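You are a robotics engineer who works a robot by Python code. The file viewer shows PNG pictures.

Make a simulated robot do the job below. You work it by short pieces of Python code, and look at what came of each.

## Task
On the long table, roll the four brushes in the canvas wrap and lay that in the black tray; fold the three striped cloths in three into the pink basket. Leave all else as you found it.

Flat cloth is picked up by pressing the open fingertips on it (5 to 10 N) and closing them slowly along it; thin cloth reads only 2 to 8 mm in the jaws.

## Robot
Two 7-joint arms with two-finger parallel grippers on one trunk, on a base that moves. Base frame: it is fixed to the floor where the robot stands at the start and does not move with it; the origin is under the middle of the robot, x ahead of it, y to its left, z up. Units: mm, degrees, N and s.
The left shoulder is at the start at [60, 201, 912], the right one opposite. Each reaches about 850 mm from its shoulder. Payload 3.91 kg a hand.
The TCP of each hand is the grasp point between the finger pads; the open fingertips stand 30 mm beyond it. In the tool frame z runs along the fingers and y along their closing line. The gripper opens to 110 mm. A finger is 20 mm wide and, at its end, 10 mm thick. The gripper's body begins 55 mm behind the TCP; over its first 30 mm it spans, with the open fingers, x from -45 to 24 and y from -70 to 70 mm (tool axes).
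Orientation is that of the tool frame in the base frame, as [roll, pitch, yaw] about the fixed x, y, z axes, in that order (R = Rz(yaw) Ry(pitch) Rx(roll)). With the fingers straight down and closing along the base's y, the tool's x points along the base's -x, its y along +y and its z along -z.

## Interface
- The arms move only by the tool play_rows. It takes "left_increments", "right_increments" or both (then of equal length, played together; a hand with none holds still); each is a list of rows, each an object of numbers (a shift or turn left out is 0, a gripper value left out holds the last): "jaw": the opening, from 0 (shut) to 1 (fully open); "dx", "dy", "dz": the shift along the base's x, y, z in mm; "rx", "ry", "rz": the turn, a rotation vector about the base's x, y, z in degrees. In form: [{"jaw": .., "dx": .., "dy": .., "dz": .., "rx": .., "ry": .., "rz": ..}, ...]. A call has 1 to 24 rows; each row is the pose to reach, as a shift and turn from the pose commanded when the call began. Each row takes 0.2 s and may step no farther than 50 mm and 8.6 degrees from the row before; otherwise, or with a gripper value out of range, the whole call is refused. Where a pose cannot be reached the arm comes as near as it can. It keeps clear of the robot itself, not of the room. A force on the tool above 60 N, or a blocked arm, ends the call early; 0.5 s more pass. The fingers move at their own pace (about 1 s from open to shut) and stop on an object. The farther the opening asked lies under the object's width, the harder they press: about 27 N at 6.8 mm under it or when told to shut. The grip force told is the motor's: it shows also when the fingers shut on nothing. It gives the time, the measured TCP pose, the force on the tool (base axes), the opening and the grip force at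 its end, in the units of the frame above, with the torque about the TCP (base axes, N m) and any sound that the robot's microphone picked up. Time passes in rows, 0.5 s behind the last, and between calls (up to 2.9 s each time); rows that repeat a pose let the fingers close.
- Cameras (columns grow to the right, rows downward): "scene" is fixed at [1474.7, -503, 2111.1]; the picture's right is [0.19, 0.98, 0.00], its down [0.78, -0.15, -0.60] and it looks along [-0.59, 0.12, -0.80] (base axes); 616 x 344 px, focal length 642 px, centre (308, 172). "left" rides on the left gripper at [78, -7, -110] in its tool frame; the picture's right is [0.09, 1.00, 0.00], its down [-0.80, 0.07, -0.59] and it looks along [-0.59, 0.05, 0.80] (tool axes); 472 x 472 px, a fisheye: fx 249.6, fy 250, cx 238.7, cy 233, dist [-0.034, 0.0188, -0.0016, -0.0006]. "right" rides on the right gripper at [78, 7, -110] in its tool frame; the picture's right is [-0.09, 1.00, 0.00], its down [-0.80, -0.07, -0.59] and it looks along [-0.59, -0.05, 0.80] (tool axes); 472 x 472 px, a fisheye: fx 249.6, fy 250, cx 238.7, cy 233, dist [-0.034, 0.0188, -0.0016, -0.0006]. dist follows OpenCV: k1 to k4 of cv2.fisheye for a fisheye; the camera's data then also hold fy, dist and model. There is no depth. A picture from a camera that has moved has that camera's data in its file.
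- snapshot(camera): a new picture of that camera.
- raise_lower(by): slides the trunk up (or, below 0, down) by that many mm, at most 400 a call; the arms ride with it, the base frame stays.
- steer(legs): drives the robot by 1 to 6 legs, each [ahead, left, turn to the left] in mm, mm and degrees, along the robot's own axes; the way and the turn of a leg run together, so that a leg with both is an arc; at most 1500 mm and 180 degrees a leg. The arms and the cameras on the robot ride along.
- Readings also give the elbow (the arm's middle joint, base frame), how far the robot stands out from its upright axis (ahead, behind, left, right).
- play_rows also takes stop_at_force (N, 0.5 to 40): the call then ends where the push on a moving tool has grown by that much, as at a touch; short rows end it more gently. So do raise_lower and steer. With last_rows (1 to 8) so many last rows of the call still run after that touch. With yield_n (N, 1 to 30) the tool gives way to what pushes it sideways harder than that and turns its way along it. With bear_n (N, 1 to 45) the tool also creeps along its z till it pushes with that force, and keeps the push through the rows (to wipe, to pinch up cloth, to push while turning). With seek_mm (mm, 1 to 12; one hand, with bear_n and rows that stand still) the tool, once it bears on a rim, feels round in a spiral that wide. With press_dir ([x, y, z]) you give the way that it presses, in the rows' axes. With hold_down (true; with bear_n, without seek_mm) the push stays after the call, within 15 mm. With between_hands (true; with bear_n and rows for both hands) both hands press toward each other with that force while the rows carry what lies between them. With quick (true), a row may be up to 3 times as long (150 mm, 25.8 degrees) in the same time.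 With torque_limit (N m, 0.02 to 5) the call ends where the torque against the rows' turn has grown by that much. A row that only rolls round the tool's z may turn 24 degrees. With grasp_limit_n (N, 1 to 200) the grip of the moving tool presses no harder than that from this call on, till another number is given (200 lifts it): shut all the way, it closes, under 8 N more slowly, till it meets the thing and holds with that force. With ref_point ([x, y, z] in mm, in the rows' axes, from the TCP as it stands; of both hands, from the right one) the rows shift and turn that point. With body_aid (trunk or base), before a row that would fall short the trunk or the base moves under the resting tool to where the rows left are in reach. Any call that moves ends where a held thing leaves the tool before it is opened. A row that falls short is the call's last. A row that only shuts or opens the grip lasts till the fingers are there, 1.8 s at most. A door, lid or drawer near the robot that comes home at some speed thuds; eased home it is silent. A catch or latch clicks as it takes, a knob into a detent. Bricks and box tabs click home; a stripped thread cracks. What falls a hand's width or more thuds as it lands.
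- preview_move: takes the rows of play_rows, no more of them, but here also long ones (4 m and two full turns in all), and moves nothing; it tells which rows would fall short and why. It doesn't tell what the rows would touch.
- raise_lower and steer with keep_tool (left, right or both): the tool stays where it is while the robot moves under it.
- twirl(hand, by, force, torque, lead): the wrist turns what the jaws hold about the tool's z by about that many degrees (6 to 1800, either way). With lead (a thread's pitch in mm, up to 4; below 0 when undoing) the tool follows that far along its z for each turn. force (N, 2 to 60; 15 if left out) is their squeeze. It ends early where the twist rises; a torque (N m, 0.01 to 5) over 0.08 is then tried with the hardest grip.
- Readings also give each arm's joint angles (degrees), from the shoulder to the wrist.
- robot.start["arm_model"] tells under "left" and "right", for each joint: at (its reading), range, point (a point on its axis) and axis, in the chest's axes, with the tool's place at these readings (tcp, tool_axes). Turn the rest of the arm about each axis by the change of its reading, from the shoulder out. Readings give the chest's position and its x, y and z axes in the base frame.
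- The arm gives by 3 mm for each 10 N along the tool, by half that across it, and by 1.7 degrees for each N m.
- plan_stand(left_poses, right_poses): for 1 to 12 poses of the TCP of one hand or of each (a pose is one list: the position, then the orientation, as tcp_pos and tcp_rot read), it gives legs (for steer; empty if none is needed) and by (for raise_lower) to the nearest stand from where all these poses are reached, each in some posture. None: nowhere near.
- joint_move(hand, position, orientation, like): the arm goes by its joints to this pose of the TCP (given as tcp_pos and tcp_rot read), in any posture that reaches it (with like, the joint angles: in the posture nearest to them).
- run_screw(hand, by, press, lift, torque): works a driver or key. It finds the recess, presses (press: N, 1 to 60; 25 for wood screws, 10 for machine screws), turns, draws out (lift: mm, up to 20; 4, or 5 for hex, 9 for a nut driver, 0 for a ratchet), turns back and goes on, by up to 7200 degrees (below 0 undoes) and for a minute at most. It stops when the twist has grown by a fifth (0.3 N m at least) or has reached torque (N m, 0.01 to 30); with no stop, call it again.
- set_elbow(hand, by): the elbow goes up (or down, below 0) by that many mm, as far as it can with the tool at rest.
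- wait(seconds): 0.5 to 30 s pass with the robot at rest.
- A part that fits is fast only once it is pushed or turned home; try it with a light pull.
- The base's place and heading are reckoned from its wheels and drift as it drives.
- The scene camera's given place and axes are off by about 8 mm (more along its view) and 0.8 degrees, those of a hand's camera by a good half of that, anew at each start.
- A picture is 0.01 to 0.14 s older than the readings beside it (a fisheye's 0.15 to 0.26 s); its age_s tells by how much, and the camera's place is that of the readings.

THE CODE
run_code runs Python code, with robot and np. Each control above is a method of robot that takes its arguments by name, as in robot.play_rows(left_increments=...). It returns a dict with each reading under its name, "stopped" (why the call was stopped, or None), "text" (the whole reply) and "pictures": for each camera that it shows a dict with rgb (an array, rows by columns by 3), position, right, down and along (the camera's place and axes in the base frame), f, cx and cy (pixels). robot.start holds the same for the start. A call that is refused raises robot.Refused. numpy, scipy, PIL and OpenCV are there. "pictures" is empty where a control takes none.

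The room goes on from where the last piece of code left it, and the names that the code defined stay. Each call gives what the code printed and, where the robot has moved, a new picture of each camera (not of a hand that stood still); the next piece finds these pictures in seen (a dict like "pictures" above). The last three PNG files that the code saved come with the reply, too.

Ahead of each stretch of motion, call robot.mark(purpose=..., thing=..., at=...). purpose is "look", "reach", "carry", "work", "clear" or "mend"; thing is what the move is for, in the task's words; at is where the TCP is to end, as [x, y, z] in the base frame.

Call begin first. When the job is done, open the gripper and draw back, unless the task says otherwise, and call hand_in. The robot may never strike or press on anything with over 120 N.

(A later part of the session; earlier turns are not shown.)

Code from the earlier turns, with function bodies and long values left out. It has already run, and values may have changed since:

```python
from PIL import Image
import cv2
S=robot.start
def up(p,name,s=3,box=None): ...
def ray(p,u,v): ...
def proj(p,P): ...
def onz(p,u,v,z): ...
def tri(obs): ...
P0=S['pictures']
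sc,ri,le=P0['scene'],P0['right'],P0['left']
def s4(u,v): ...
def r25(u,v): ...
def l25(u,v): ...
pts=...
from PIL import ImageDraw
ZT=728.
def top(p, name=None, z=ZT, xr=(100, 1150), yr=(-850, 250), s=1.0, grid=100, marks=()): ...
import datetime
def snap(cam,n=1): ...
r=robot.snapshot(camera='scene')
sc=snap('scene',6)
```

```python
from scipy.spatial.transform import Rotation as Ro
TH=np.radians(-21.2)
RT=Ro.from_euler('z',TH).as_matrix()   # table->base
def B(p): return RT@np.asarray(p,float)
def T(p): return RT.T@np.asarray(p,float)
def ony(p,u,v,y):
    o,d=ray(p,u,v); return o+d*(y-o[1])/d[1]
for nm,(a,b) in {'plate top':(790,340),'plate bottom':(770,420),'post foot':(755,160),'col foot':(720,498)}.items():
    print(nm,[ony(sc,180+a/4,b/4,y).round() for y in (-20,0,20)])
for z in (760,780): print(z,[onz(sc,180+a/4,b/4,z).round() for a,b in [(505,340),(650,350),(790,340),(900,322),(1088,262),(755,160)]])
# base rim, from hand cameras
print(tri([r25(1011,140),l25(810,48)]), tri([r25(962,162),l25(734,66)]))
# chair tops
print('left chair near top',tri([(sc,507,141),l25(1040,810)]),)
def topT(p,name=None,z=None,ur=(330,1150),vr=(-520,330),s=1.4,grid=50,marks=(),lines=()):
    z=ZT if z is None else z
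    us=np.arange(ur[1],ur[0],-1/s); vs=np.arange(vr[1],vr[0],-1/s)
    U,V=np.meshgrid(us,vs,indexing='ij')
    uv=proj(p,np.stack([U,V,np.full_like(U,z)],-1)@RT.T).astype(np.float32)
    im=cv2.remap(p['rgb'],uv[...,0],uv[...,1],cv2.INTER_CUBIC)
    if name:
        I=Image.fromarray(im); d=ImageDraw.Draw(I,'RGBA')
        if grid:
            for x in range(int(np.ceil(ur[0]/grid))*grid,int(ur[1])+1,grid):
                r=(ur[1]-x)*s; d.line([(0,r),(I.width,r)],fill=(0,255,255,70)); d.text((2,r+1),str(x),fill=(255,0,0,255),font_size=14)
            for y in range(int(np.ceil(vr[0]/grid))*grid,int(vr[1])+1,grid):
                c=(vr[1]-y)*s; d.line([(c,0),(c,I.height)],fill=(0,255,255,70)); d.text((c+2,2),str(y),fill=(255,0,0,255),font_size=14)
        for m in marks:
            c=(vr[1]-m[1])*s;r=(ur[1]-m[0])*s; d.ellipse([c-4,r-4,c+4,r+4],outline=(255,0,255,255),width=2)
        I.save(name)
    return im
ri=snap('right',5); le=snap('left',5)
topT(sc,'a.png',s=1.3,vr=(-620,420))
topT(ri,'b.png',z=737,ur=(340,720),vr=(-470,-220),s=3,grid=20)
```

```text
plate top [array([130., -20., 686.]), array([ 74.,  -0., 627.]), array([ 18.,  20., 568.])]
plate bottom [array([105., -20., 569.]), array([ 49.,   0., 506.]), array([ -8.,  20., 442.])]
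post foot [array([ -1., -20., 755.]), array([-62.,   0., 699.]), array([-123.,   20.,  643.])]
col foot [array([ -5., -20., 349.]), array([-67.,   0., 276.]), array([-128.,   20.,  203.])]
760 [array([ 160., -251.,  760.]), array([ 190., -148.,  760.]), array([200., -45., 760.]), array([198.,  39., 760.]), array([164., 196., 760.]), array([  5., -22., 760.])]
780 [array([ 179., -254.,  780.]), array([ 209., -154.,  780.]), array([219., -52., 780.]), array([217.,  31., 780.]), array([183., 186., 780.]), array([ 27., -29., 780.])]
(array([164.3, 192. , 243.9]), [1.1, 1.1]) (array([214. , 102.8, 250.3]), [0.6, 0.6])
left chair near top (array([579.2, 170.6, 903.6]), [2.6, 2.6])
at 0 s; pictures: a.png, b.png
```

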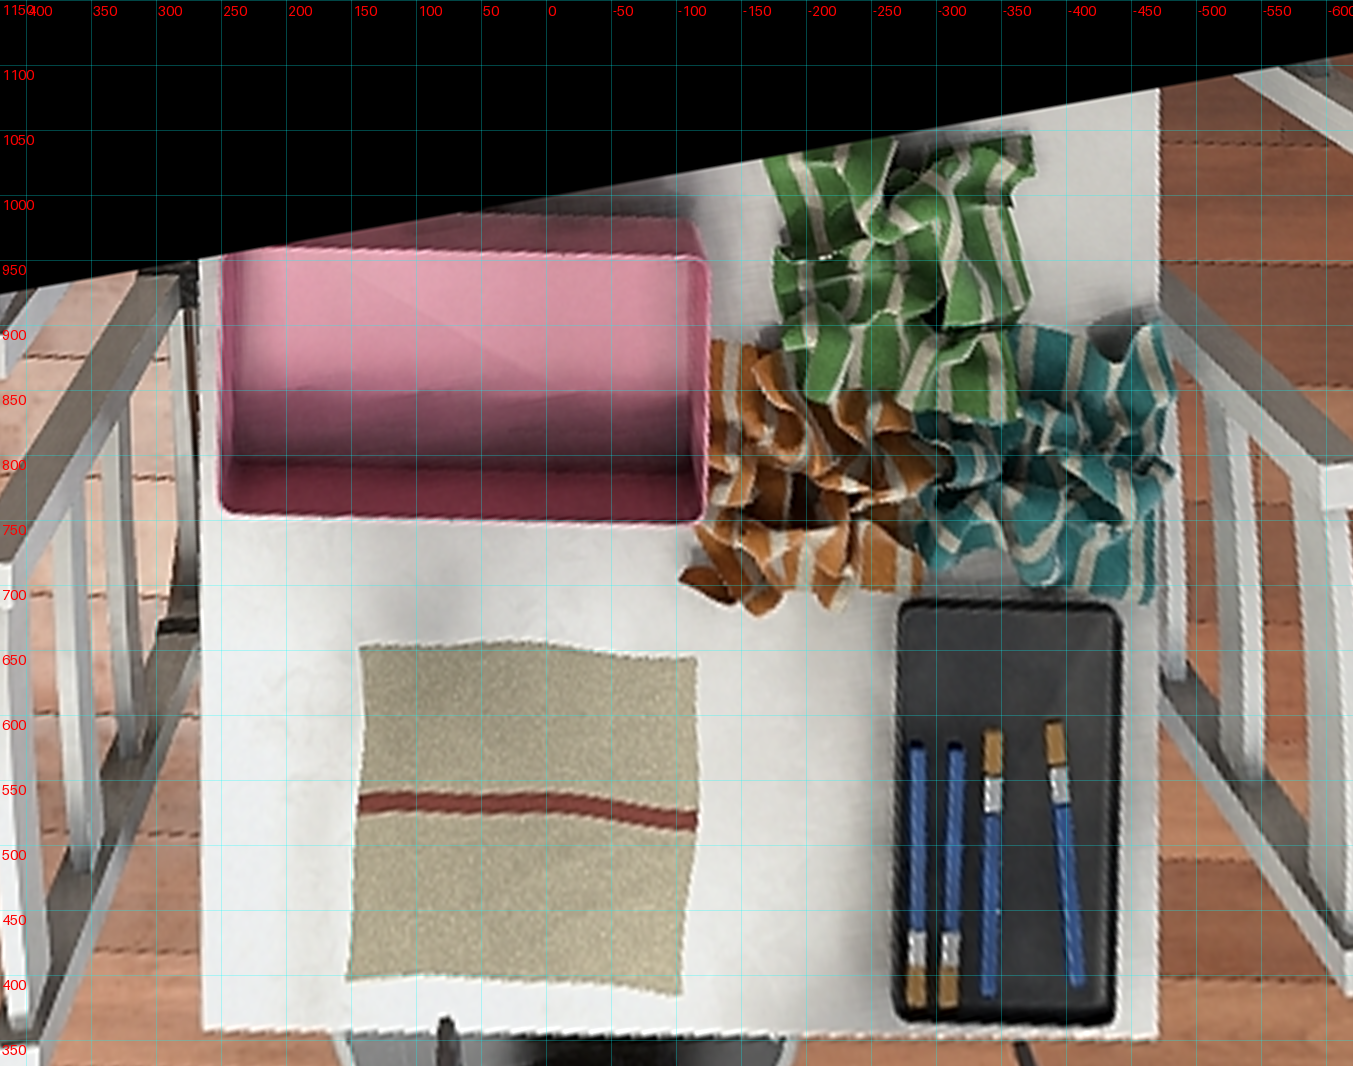

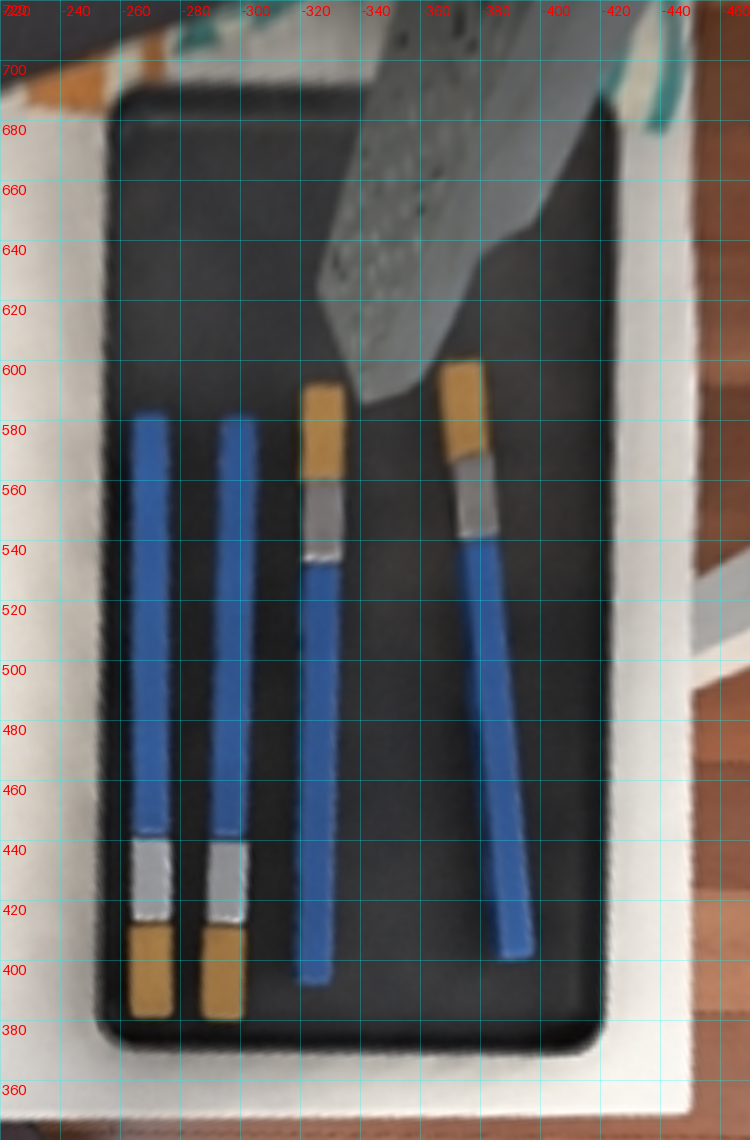

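```python
from scipy.spatial.transform import Slerp
R0=Ro.from_matrix(np.diag([-1.,1,-1]))
RTr=Ro.from_matrix(RT)
def ori(yaw=0,lu=0,lv=0):
    "table-frame orientation; lu/lv: wrist leans toward +u/+v"
    return Ro.from_rotvec([-lv,lu,0],degrees=True)*Ro.from_euler('z',yaw,degrees=True)*R0
LAST=dict(robot.start); CMD={}; JAW={'left':110.,'right':110.}
def meas(h,r=None):
    r=r or LAST
    R=RTr.inv()*Ro.from_euler('xyz',r[h+'_tcp_rot'],degrees=True)
    return T(r[h+'_tcp_pos'])+R.apply([0,0,30]),R
def sync(h): CMD[h]=meas(h)
sync('left');sync('right')
def W(p,R=None,jaw=None): return (np.array(p,float),R,jaw)
def rowsfrom(h,poses):
    p0,Rc=CMD[h]; t0=p0-Rc.apply([0,0,30]); rows=[]
    for p,R,j in poses:
        d=B(p-R.apply([0,0,30])-t0); rv=B((R*Rc.inv()).as_rotvec(degrees=True))
        row=dict(dx=d[0],dy=d[1],dz=d[2],rx=rv[0],ry=rv[1],rz=rv[2])
        if j is not None: row['jaw']=np.clip(j/110,0,1)
        rows.append({k:float(v) for k,v in row.items()})
    return rows
def plan(wps,v=40,w=7,blend=0.3,n=None,ease=True):
    "wps: {hand:[W..]} same count; returns {hand:[(tip,R,jaw)..]}"
    H=list(wps); K=len(wps[H[0]]); D={}
    for h in H:
        P=[CMD[h][0]];Rs=[CMD[h][1]];J=[JAW[h]]
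        for p,R,j in wps[h]:
            P.append(np.array(p,float));Rs.append(R if R is not None else Rs[-1]);J.append(j if j is not None else J[-1])
        D[h]=(np.array(P),Rs,np.array(J,float))
    L=[max(max(np.linalg.norm(D[h][0][i+1]-D[h][0][i])/v,np.degrees((D[h][1][i+1]*D[h][1][i].inv()).magnitude())/w,1e-3) for h in H) for i in range(K)]
    s=np.r_[0,np.cumsum(L)]; tot=s[-1]
    n=n or max(2,int(np.ceil(tot+(1.6 if ease else 0))))
    wt=np.ones(n)
    if ease and n>=4: wt[0]=.55; wt[-1]=.35; wt[-2]=.7
    t=np.cumsum(wt)/wt.sum()*tot; t[-1]=tot
    out={}
    for h in H:
        P,Rs,J=D[h]; sl=Slerp(s,Ro.concatenate(Rs)); o=[]
        for ti in t:
            hw=min(blend*2,ti,tot-ti); tt=np.linspace(ti-hw,ti+hw,7)
            p=np.array([np.interp(tt,s,P[:,k]).mean() for k in range(3)])
            o.append((p,sl(min(ti,tot)),float(np.interp(ti,s,J)) if np.ptp(J)>0 else None))
        out[h]=o
    return out
def show(r):
    for h in ('left','right'):
        p,R=meas(h,r); z=-R.apply([0,0,1])
        print(h[0].upper(),'tip',p.round(1),'lean',np.degrees(np.arctan2(z[:2],z[2])).round(1),'F',T(r[h+'_force']).round(1),'gap',r[h+'_finger_gap'],'g',r[h+'_grasp_force'],'j',[round(a) for a in r[h+'_joint angles']])
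    ex=[l for l in r['text'].split('\n') if not l.startswith(('left_','right_','t:','trunk travel','robot x','stands out','chest '))]
    if r['stopped'] or ex: print('  stopped:',r['stopped'],'|',' '.join(ex)[:600])
def play(pl,quiet=False,**kw):
    global LAST
    H=list(pl); n=len(pl[H[0]])
    for a in range(0,n,24):
        args={h+'_increments':rowsfrom(h,pl[h][a:a+24]) for h in H}
        r=robot.play_rows(**args,**kw); LAST=r
        for h in H:
            q=pl[h][a:a+24]; CMD[h]=(q[-1][0],q[-1][1])
            js=[x[2] for x in q if x[2] is not None]
            if js: JAW[h]=js[-1]
            if r['stopped'] or 'bear_n' in kw or 'yield_n' in kw: sync(h)
        if r['stopped']: break
    if not quiet: show(r)
    return r
def prev(pl):
    H=list(pl); n=len(pl[H[0]]); idx=np.unique(np.linspace(0,n-1,min(n,24)).round().astype(int))
    r=robot.preview_move(**{h+'_increments':rowsfrom(h,[pl[h][i] for i in idx]) for h in H}); print('preview',n,'rows:',r['text'][:900]); return r
def go(wps,v=40,w=7,blend=.3,n=None,ease=True,**kw): return play(plan(wps,v,w,blend,n,ease),**kw)
def mark(purpose,thing,tip,R=None):
    R=R or ori(); robot.mark(purpose=purpose,thing=thing,at=[float(round(a)) for a in B(np.array(tip,float)-R.apply([0,0,30]))])
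print(CMD['left'][0],CMD['right'][0])
pl=plan({'right':[W([500,-356,785],ori(),80)]})
prev(pl)
mark('reach','brushes',[500,-356,733])
r=play(pl)
r1=snap('right',4)
up(r1,'a.png',2.5)
topT(r1,'b.png',z=737,ur=(340,640),vr=(-470,-220),s=4,grid=20)
```

```text
[450.50213177 143.20415241 871.9       ] [ 473.56441609 -241.59789907  910.90004569]
preview 6 rows: every row is in reach
L tip [450.5 143.5 872.2] lean [ 0.1 -0.1] F [-0.1  0.1  0.1] gap 110.1 g 0.0 j [-39, 42, -7, 77, -13, 73, 38]
R tip [ 499.3 -355.3  786. ] lean [-0.2 -0.3] F [-0.   0.1  0.4] gap 79.0 g 0.1 j [32, 15, -13, 98, -13, 54, -17]
  stopped: None | right joints allow a turn about the tool's z of: [250.0, -160.0]
at 3 s; pictures: scene, right, a.png, b.png
```

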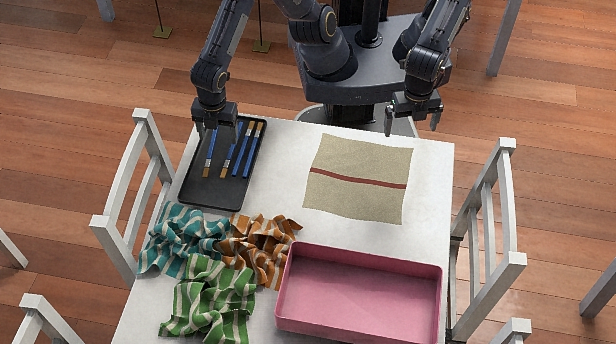

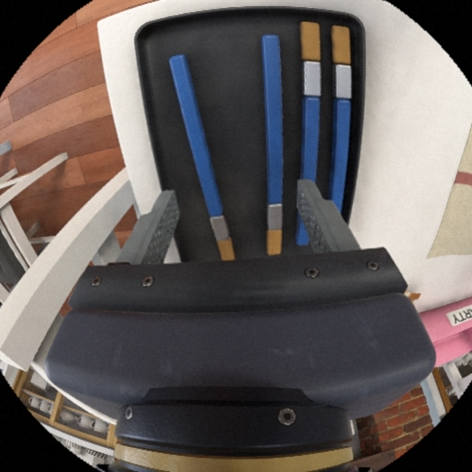

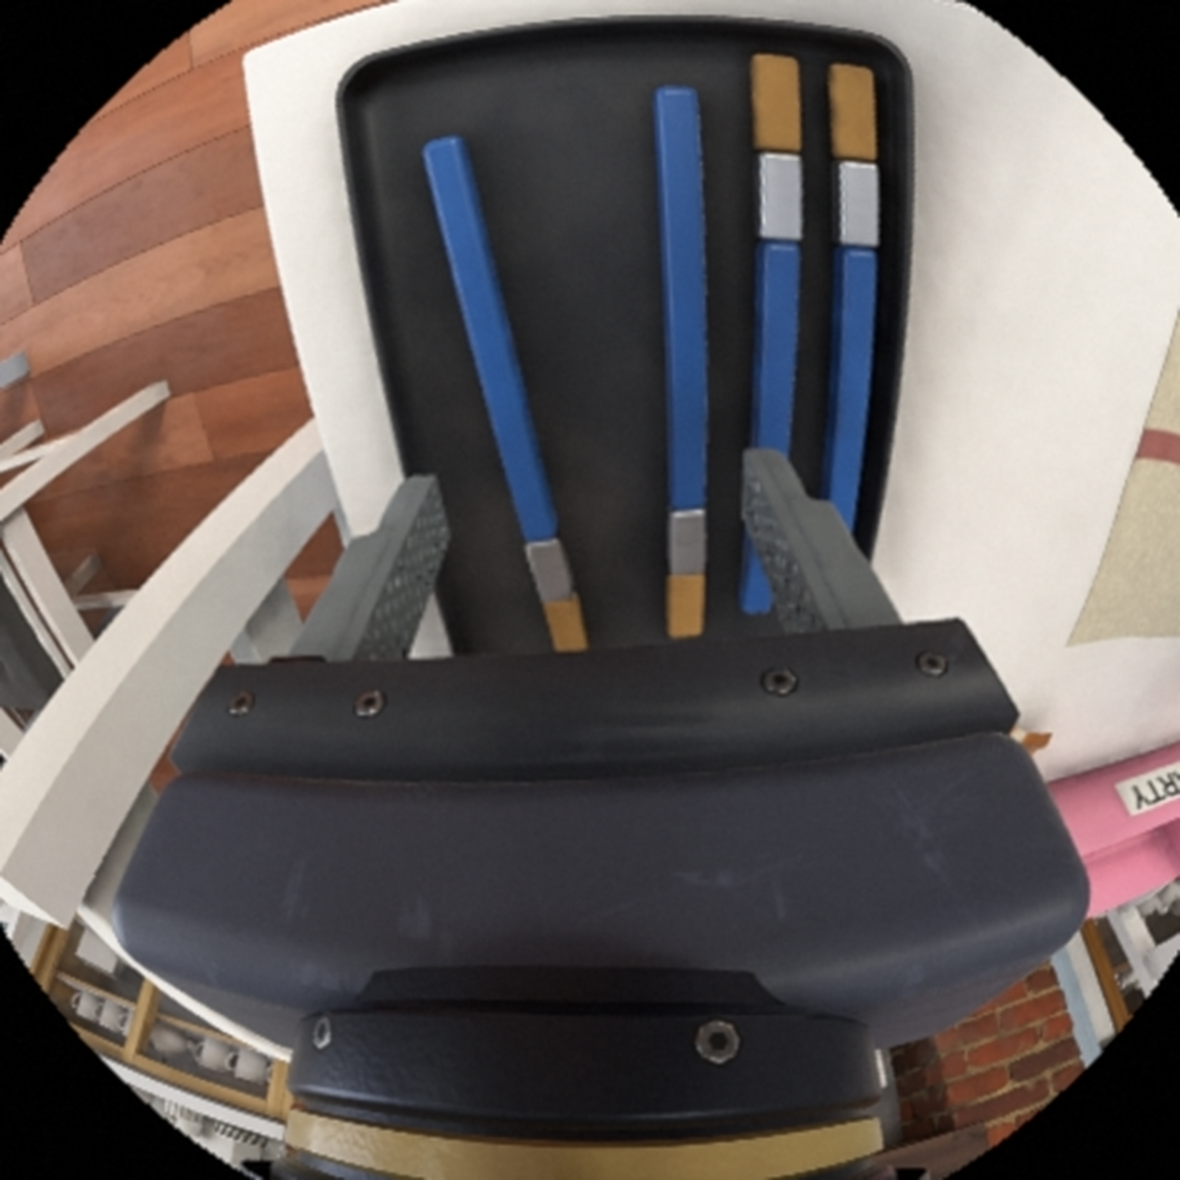

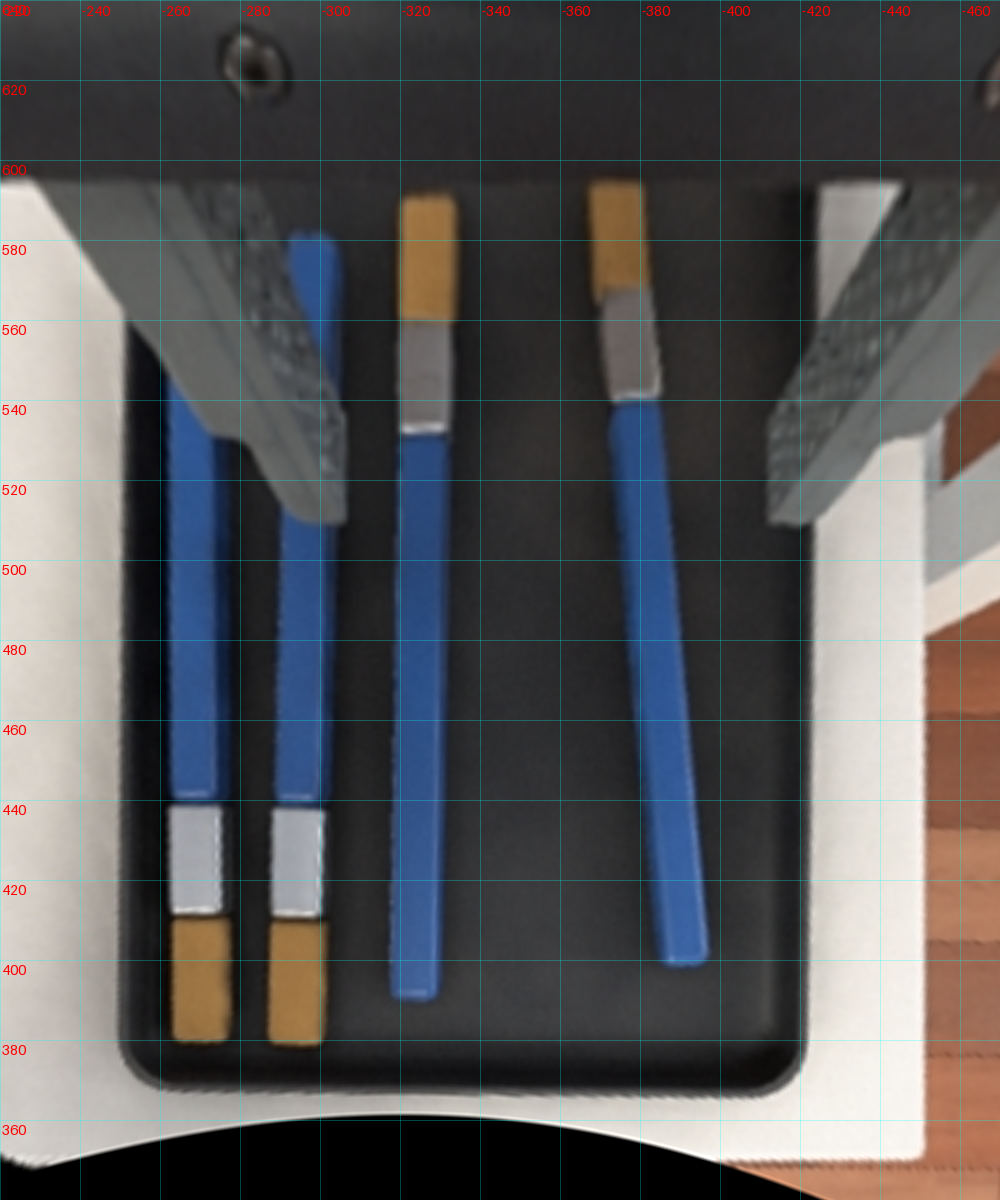

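```python
go({'right':[W([500,-356.5,743],ori())]},v=25,quiet=True)
r=go({'right':[W([500,-356.5,724],ori())]},v=2.5,ease=False,stop_at_force=3)
print(r['text'])
r2=snap('right',2); up(r2,'a.png',2)
```

```text
L tip [450.7 143.4 872.2] lean [ 0.1 -0.1] F [-0.1 -0.   0. ] gap 110.1 g 0.1 j [-39, 42, -7, 77, -13, 73, 38]
R tip [ 498.4 -355.4  734. ] lean [-0.2 -0.2] F [0.2 0.3 0.3] gap 79.0 g 0.3 j [34, 20, -14, 100, -12, 46, -17]
  stopped: stopped in row 6 (right hand): the force on the tool changed by as much as was asked; the commanded pose now lies on the row's line, as far along as the tool got | right joints allow a turn about the tool's z of: [250.0, -170.0] stopped in row 6 (right hand): the force on the tool changed by as much as was asked; the commanded pose now lies on the row's line, as far along as the tool got
t: 5.7
left_tcp_pos: [472.1, -29.3, 902.2]
left_tcp_rot: [179.9, -0.1, -180.0]
left_force: [-0.1, 0.0, 0.0]
left_wrist_torque: [0.0, -0.01, 0.0]
left_finger_gap: 110.1
left_grasp_force: 0.1
left_joint angles: [-38.8, 41.6, -6.9, 76.8, -12.6, 73.4, 38.0]
left_elbow: [235.0, 156.0, 1197.0]
right_tcp_pos: [336.0, -511.6, 764.0]
right_tcp_rot: [179.8, 0.2, 158.8]
right_force: [0.3, 0.2, 0.3]
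right_wrist_torque: [-0.13, 0.01, 0.02]
right_finger_gap: 79.0
right_grasp_force: 0.3
right_joint angles: [33.8, 20.3, -13.6, 100.3, -12.4, 45.7, -17.4]
right_elbow: [157.0, -371.0, 1187.0]
right joints allow a turn about the tool's z of: [250.0, -170.0]
trunk travel left (down, up): [-356.0, 234.0]
robot x, y, heading: [-0.3, 0.4, -0.4]
stands out: [520.0, 290.0, 300.0, 570.0]
chest position: [1.6, -1.1, 911.7]
chest axes: [[1.0, 0.0, -0.0017], [0.0, 1.0, 0.0012], [0.0017, -0.0012, 1.0]]
stopped in row 6 (right hand): the force on the tool changed by as much as was asked; the commanded pose now lies on the row's line, as far along as the tool got
at 6 s; pictures: scene, right, a.png
```

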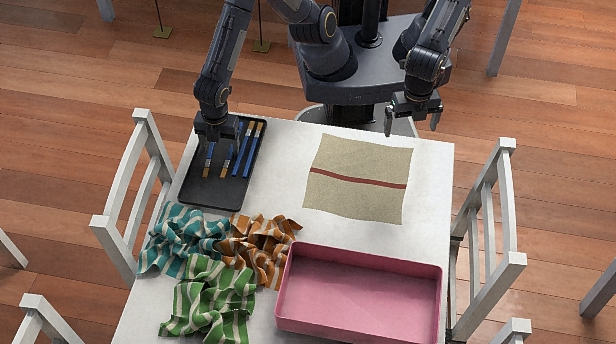

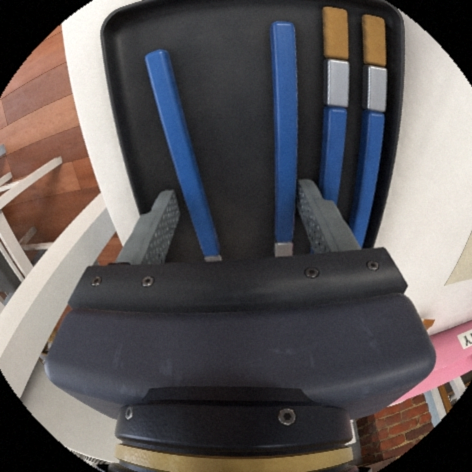

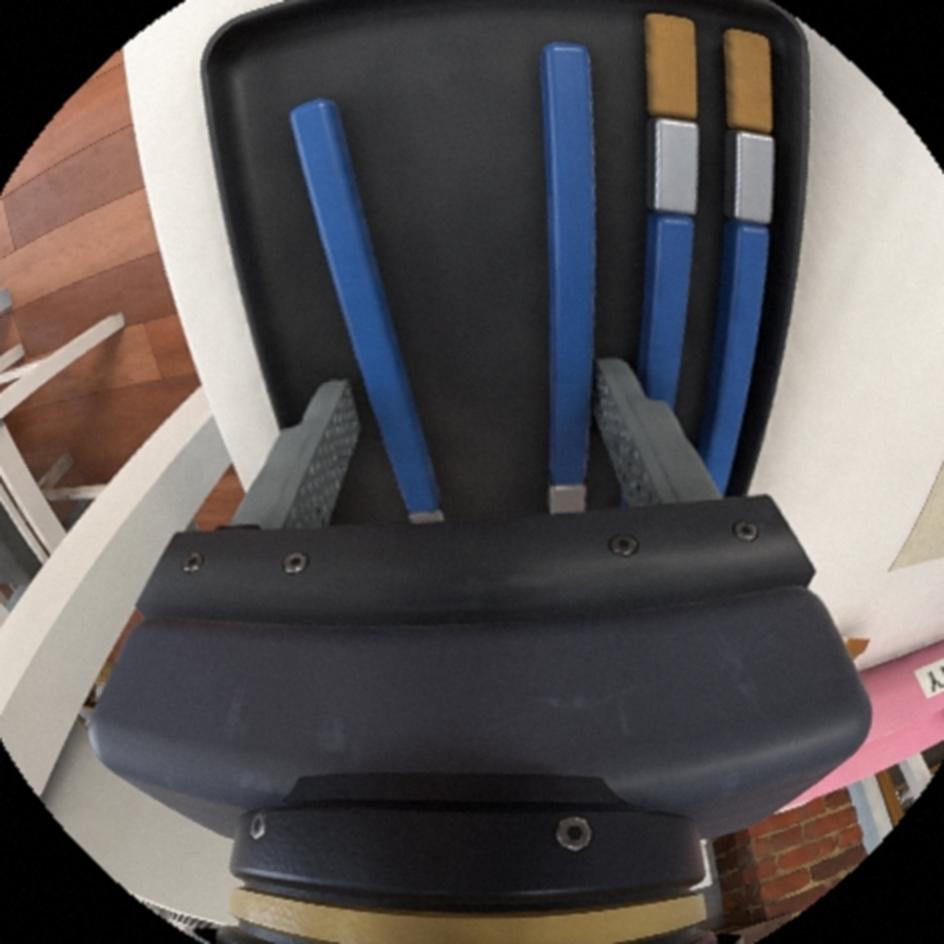

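```python
def hold(h,jaws,dz=0,**kw):
    hs=[h] if isinstance(h,str) else h
    return play({x:[(CMD[x][0]+[0,0,dz],CMD[x][1],j) for j in jaws] for x in hs},**kw)
CMD['right']=(CMD['right'][0],CMD['right'][1])
r=hold('right',[68,56,44,34,26,18,12,12],dz=0.8,grasp_limit_n=14)
r3=snap('right',2); up(r3,'a.png',2)
```

```text
L tip [450.5 143.5 872.2] lean [ 0.1 -0.1] F [-0.1  0.2 -0.1] gap 110.1 g 0.0 j [-39, 42, -7, 77, -13, 73, 38]
R tip [ 498.9 -355.6  734.5] lean [ 0.2 -0.2] F [-0.3  0.3 -0.1] gap 24.3 g 13.0 j [34, 20, -14, 100, -12, 46, -17]
  stopped: None | right joints allow a turn about the tool's z of: [250.0, -170.0]
at 20 s; pictures: scene, right, a.png
```

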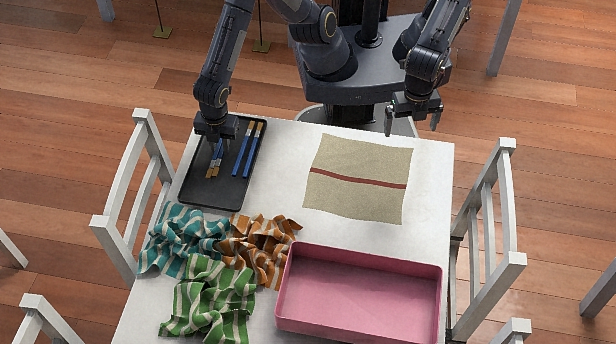

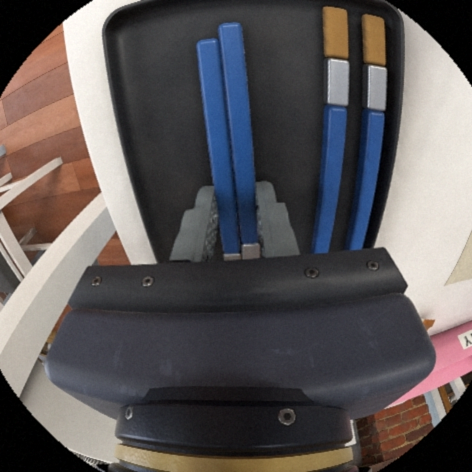

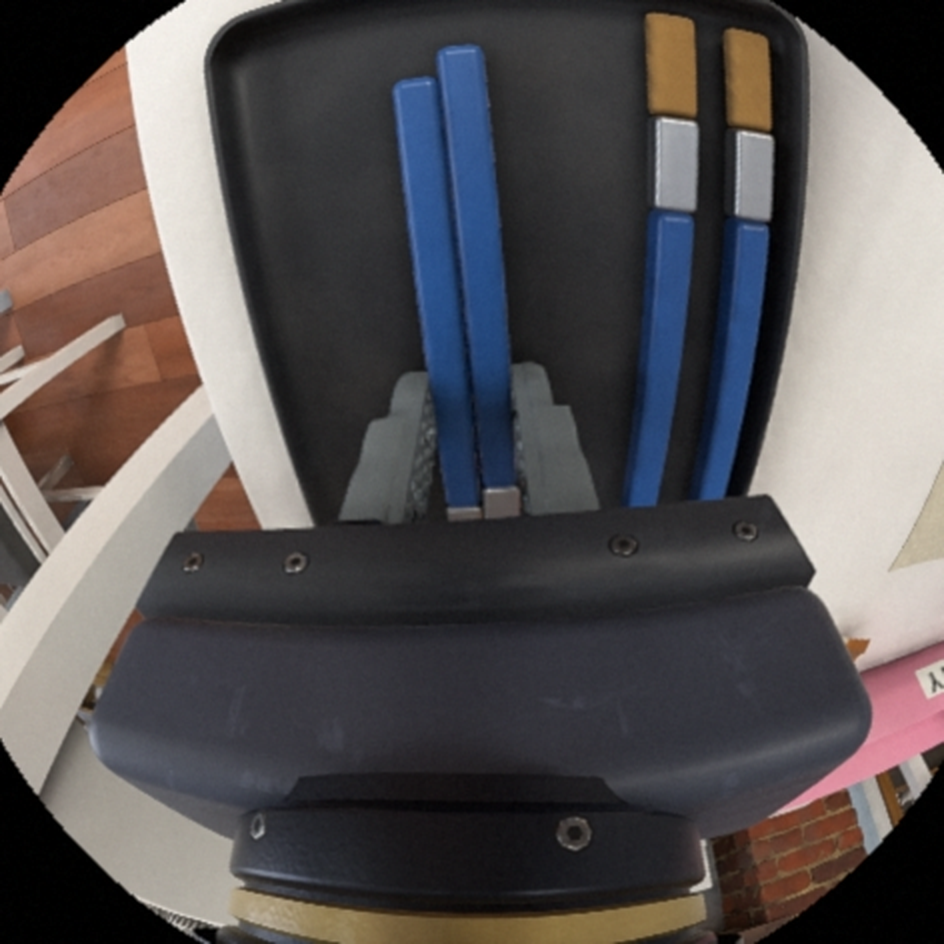

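```python
for nm,uv in {'Ln':(507,141),'Lf':(517,255),'Rn':(141,112),'Rf':(98,220)}.items(): print(nm,T(onz(sc,*uv,904)).round())
def show(r,hs=('left','right')):
    for h in hs:
        p,R=meas(h,r); z=-R.apply([0,0,1])
        print(h[0].upper(),'tip',p.round(1),'lean',np.degrees(np.arctan2(z[:2],z[2])).round(1),'F',T(r[h+'_force']).round(1),'gap',r[h+'_finger_gap'],'g',r[h+'_grasp_force'],'j',[round(a) for a in r[h+'_joint angles']])
    ex=[l for l in r['text'].split('\n') if not l.startswith(('left_','right_','t:','trunk travel','robot x','stands out','chest ','left joints allow','right joints allow'))]
    if ex: print('  |',' '.join(ex)[:500])
RB=ori(-2)
pl=plan({'right':[W([499,-352,790]),W([510,-150,800]),W([520,70,785],RB),W([520,70,745],RB)],
         'left':[W([435,175,875]),W([385,240,880],ori(0),70),W([380,245,880]),W([380,245,880])]},v=38)
prev(pl)
mark('carry','brushes',[520,70,733])
r=play(pl)
r4=snap('right',3); l4=snap('left',3)
topT(r4,'a.png',z=731,ur=(340,700),vr=(-150,220),s=2.5,grid=20)
topT(l4,'b.png',z=731,ur=(340,700),vr=(-150,300),s=2.2,grid=20)
```

```text
Ln [482. 367. 904.]
Lf [801. 385. 904.]
Rn [ 547. -546.  904.]
Rf [ 875. -533.  904.]
preview 16 rows: every row is in reach
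L tip [378.8 245.9 880.6] lean [0.1 0.1] F [ 0.2  0.2 -0.1] gap 70.1 g 0.1 j [-28, 25, -5, 94, -17, 70, 9]
R tip [520.7  69.5 745.1] lean [0.1 0.1] F [ 0.1  0.3 -0.3] gap 24.3 g 13.8 j [-14, 43, -3, 90, -22, 54, 49]
at 30 s; pictures: scene, right, left, a.png, b.png
```

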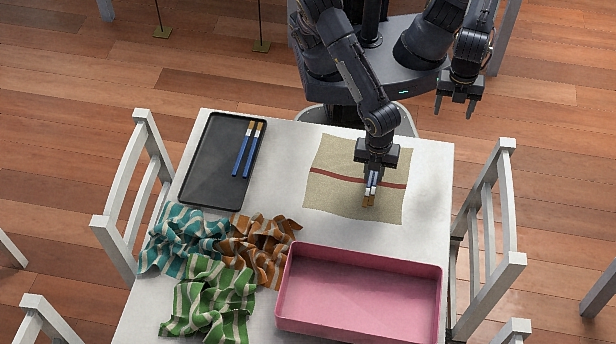

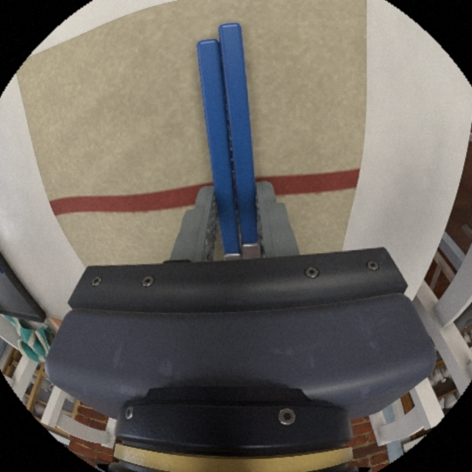

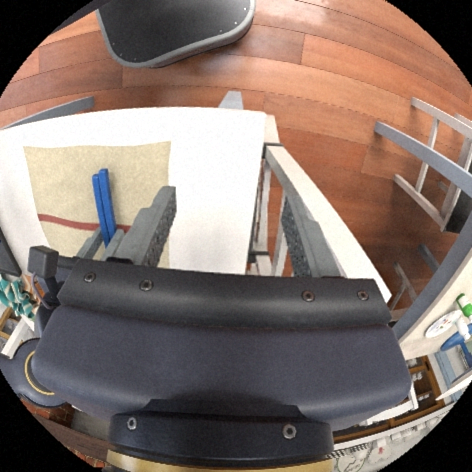

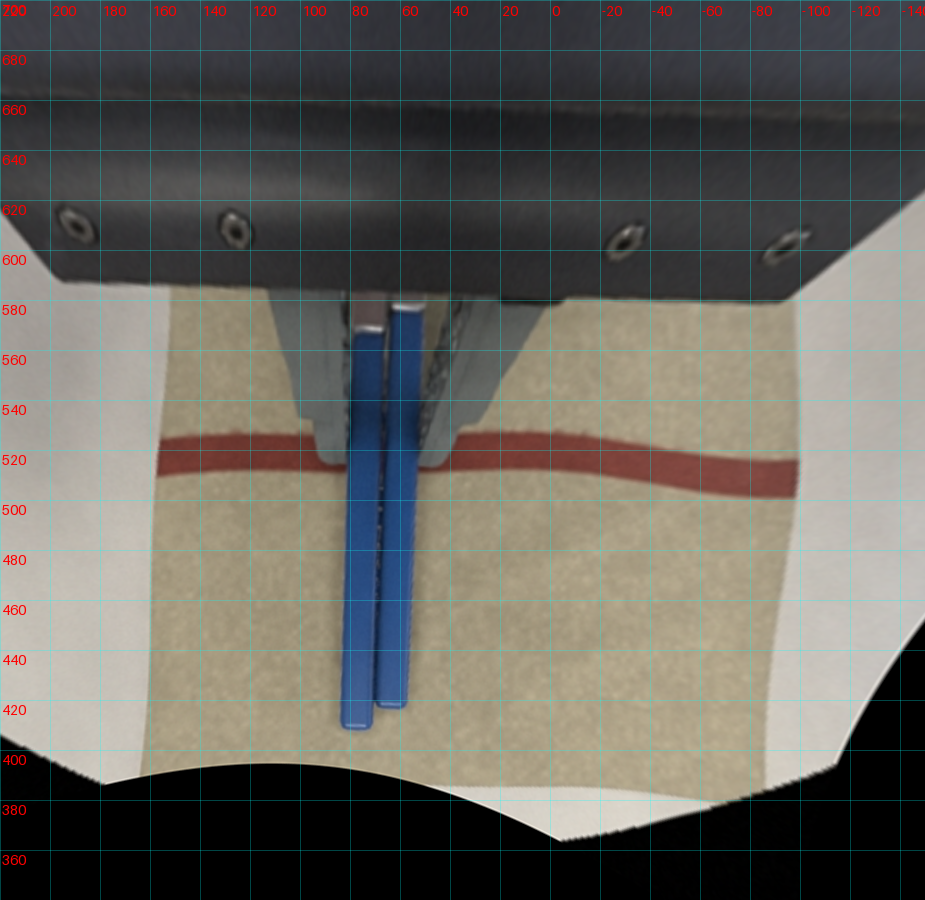

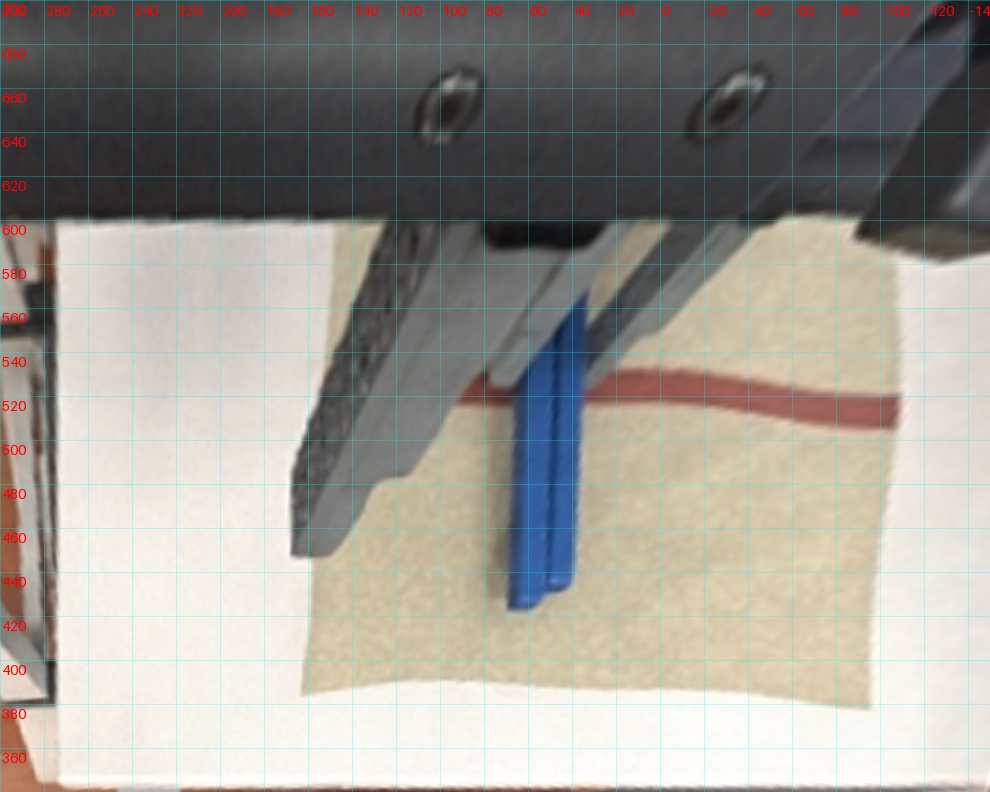

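```python
r=go({'right':[W([520,70,727],RB)]},v=2.5,ease=False,stop_at_force=2.5)
z=CMD['right'][0][2]
mark('clear','brushes',[520,70,790])
p=CMD['right'][0]
play({'right':[(p+[0,0,0.5],RB,36)]},quiet=True)
mark('reach','brushes',[478,-284,770])
r=go({'right':[W([520,68,775],RB),W([505,-120,800],ori()),W([478,-284,790],ori(),48),W([478,-284,765])]},v=40)
r5=snap('right',4)
up(r5,'a.png',2.5)
topT(r5,'b.png',z=738,ur=(350,560),vr=(-340,-220),s=5,grid=10)
```

```text
L tip [378.9 245.9 880.5] lean [0.1 0.1] F [-0.   0.1 -0.1] gap 70.1 g 0.0 j [-28, 25, -5, 94, -17, 70, 9]
R tip [520.5  69.8 731.2] lean [0.  0.1] F [-0.   0.3  0.4] gap 24.3 g 12.3 j [-14, 44, -3, 90, -22, 52, 50]
  | stopped in row 8 (right hand): the force on the tool changed by as much as was asked; the commanded pose now lies on the row's line, as far along as the tool got
L tip [379.2 245.3 880.6] lean [0.1 0.1] F [ 0.1  0.1 -0.3] gap 70.1 g 0.1 j [-28, 26, -5, 94, -17, 70, 9]
R tip [ 477.9 -284.6  764.9] lean [0.2 0.2] F [ 0.  -0.1  0.1] gap 47.4 g 0.1 j [21, 13, -15, 109, -18, 48, -3]
at 38 s; pictures: scene, right, a.png, b.png
```

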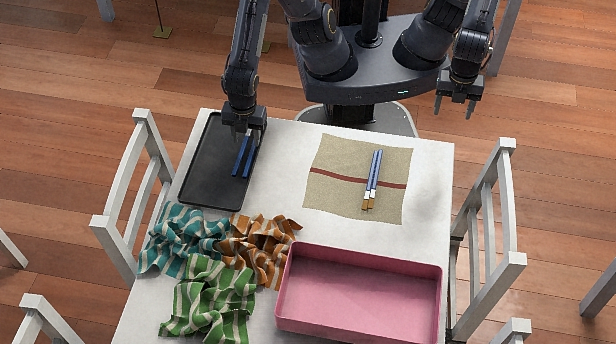

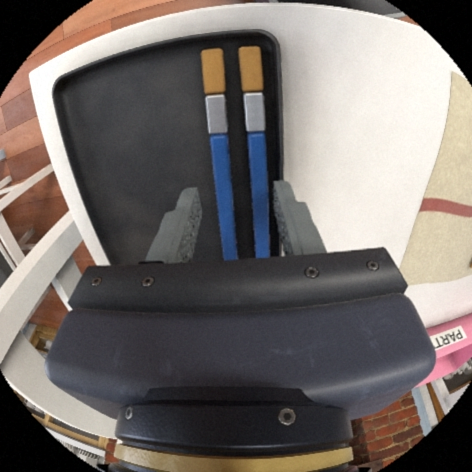

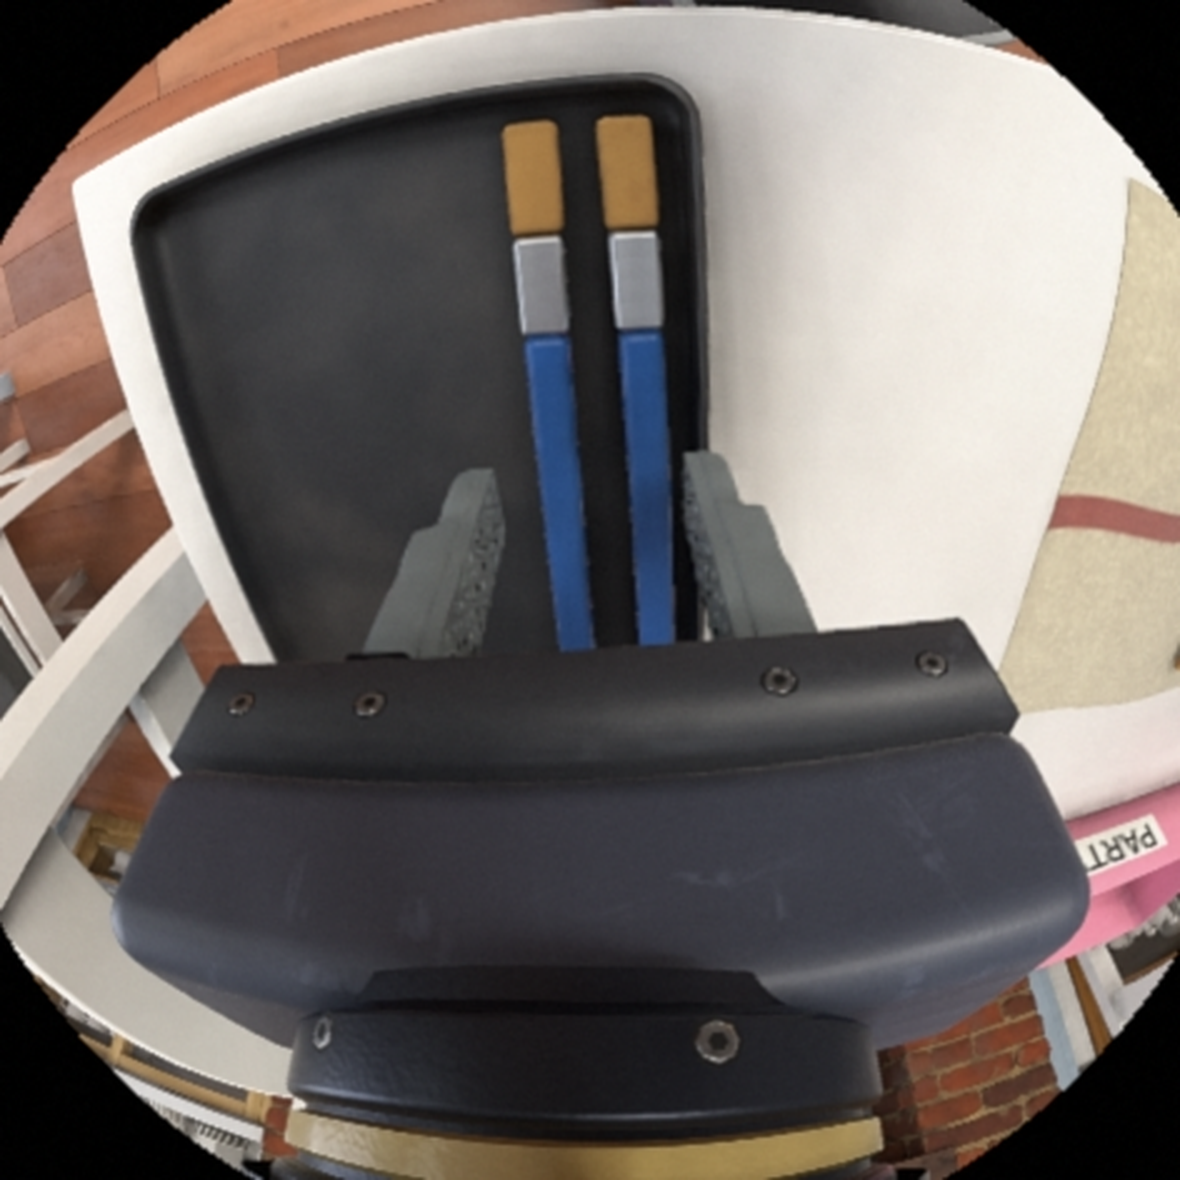

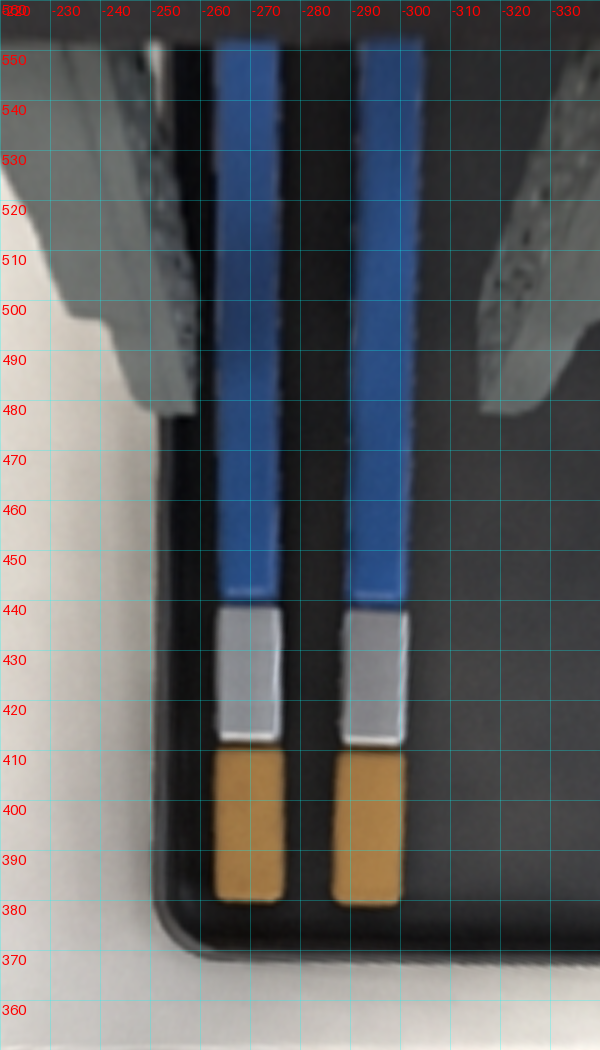

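```python
go({'right':[W([478,-297,755]),W([478,-298,747])]},v=12,quiet=True)
r=go({'right':[W([478,-298,735])]},v=2,ease=False,stop_at_force=2.5)
p=CMD['right'][0].copy(); R=ori()
p[:2]=[478,-298]
if 738<p[2]<744.5:
    r=play({'right':[(p+d,R,None) for d in np.array([[0,0,-1.2],[0,-3,-1.2],[0,-7,-1.2],[0,-10,-1.2],[0,-10,-1.2],[0,-10,3],[0,-2,4],[0,4,4]])]})
r6=snap('right',3)
topT(r6,'b.png',z=740,ur=(350,540),vr=(-340,-220),s=5,grid=10)
```

```text
L tip [379.1 245.4 880.5] lean [0.1 0.1] F [ 0.1  0.  -0.1] gap 70.1 g 0.0 j [-28, 26, -5, 94, -17, 70, 9]
R tip [ 478.3 -299.4  746.1] lean [0.2 0.3] F [ 0.1 -0.2  0.3] gap 47.4 g 0.0 j [24, 16, -15, 109, -17, 45, -6]
  | stopped in row 2 (right hand): the force on the tool changed by as much as was asked; the commanded pose now lies on the row's line, as far along as the tool got
at 40 s; pictures: scene, right, b.png
```

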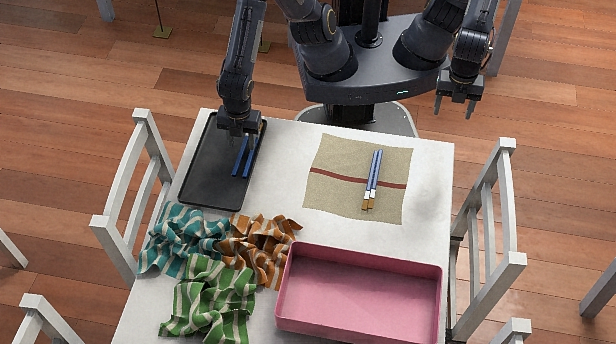

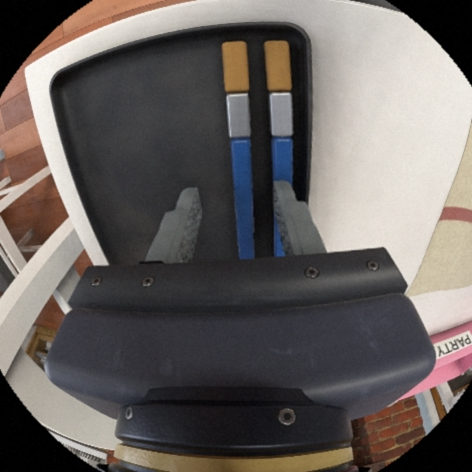

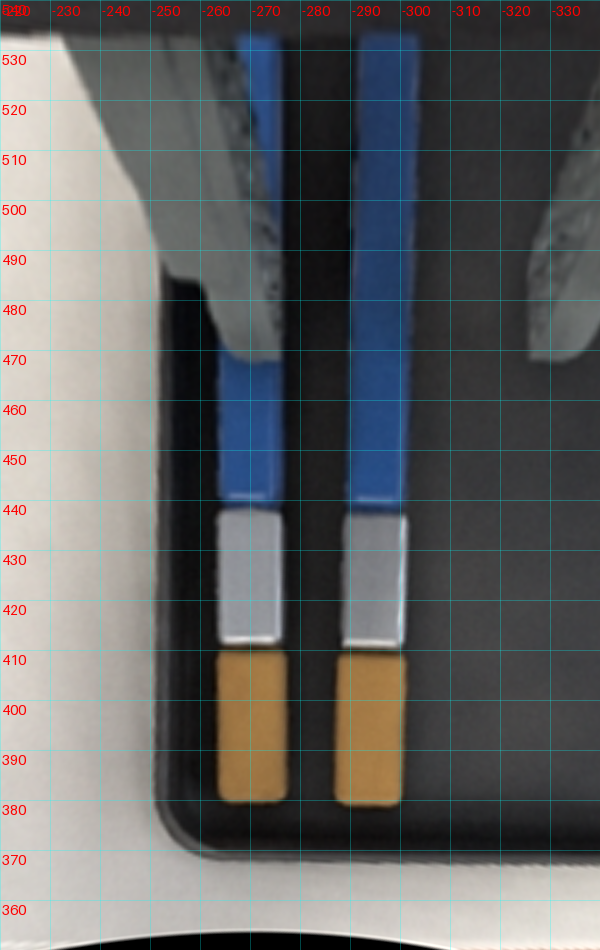

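```python
p=CMD['right'][0].copy(); R=ori(); p[:2]=[478,-298.5]
r=play({'right':[(p+d,R,None) for d in np.array([[0,0,-1.3],[0,-3,-1.3],[0,-7,-1.3],[0,-10,-1.3],[0,-10,-1.3],[0,-10,3],[0,-2,4],[0,5,4]])]})
r6=snap('right',3)
topT(r6,'b.png',z=743,ur=(350,540),vr=(-340,-220),s=5,grid=10)
```

```text
L tip [379.2 245.3 880.6] lean [0.1 0.1] F [-0.1 -0.  -0.2] gap 70.1 g 0.1 j [-28, 26, -5, 94, -17, 70, 9]
R tip [ 477.6 -293.2  750.2] lean [-0.1 -0.3] F [-0.4  0.5  0.2] gap 47.4 g 0.1 j [24, 15, -15, 109, -16, 45, -6]
at 42 s; pictures: scene, right, b.png
```

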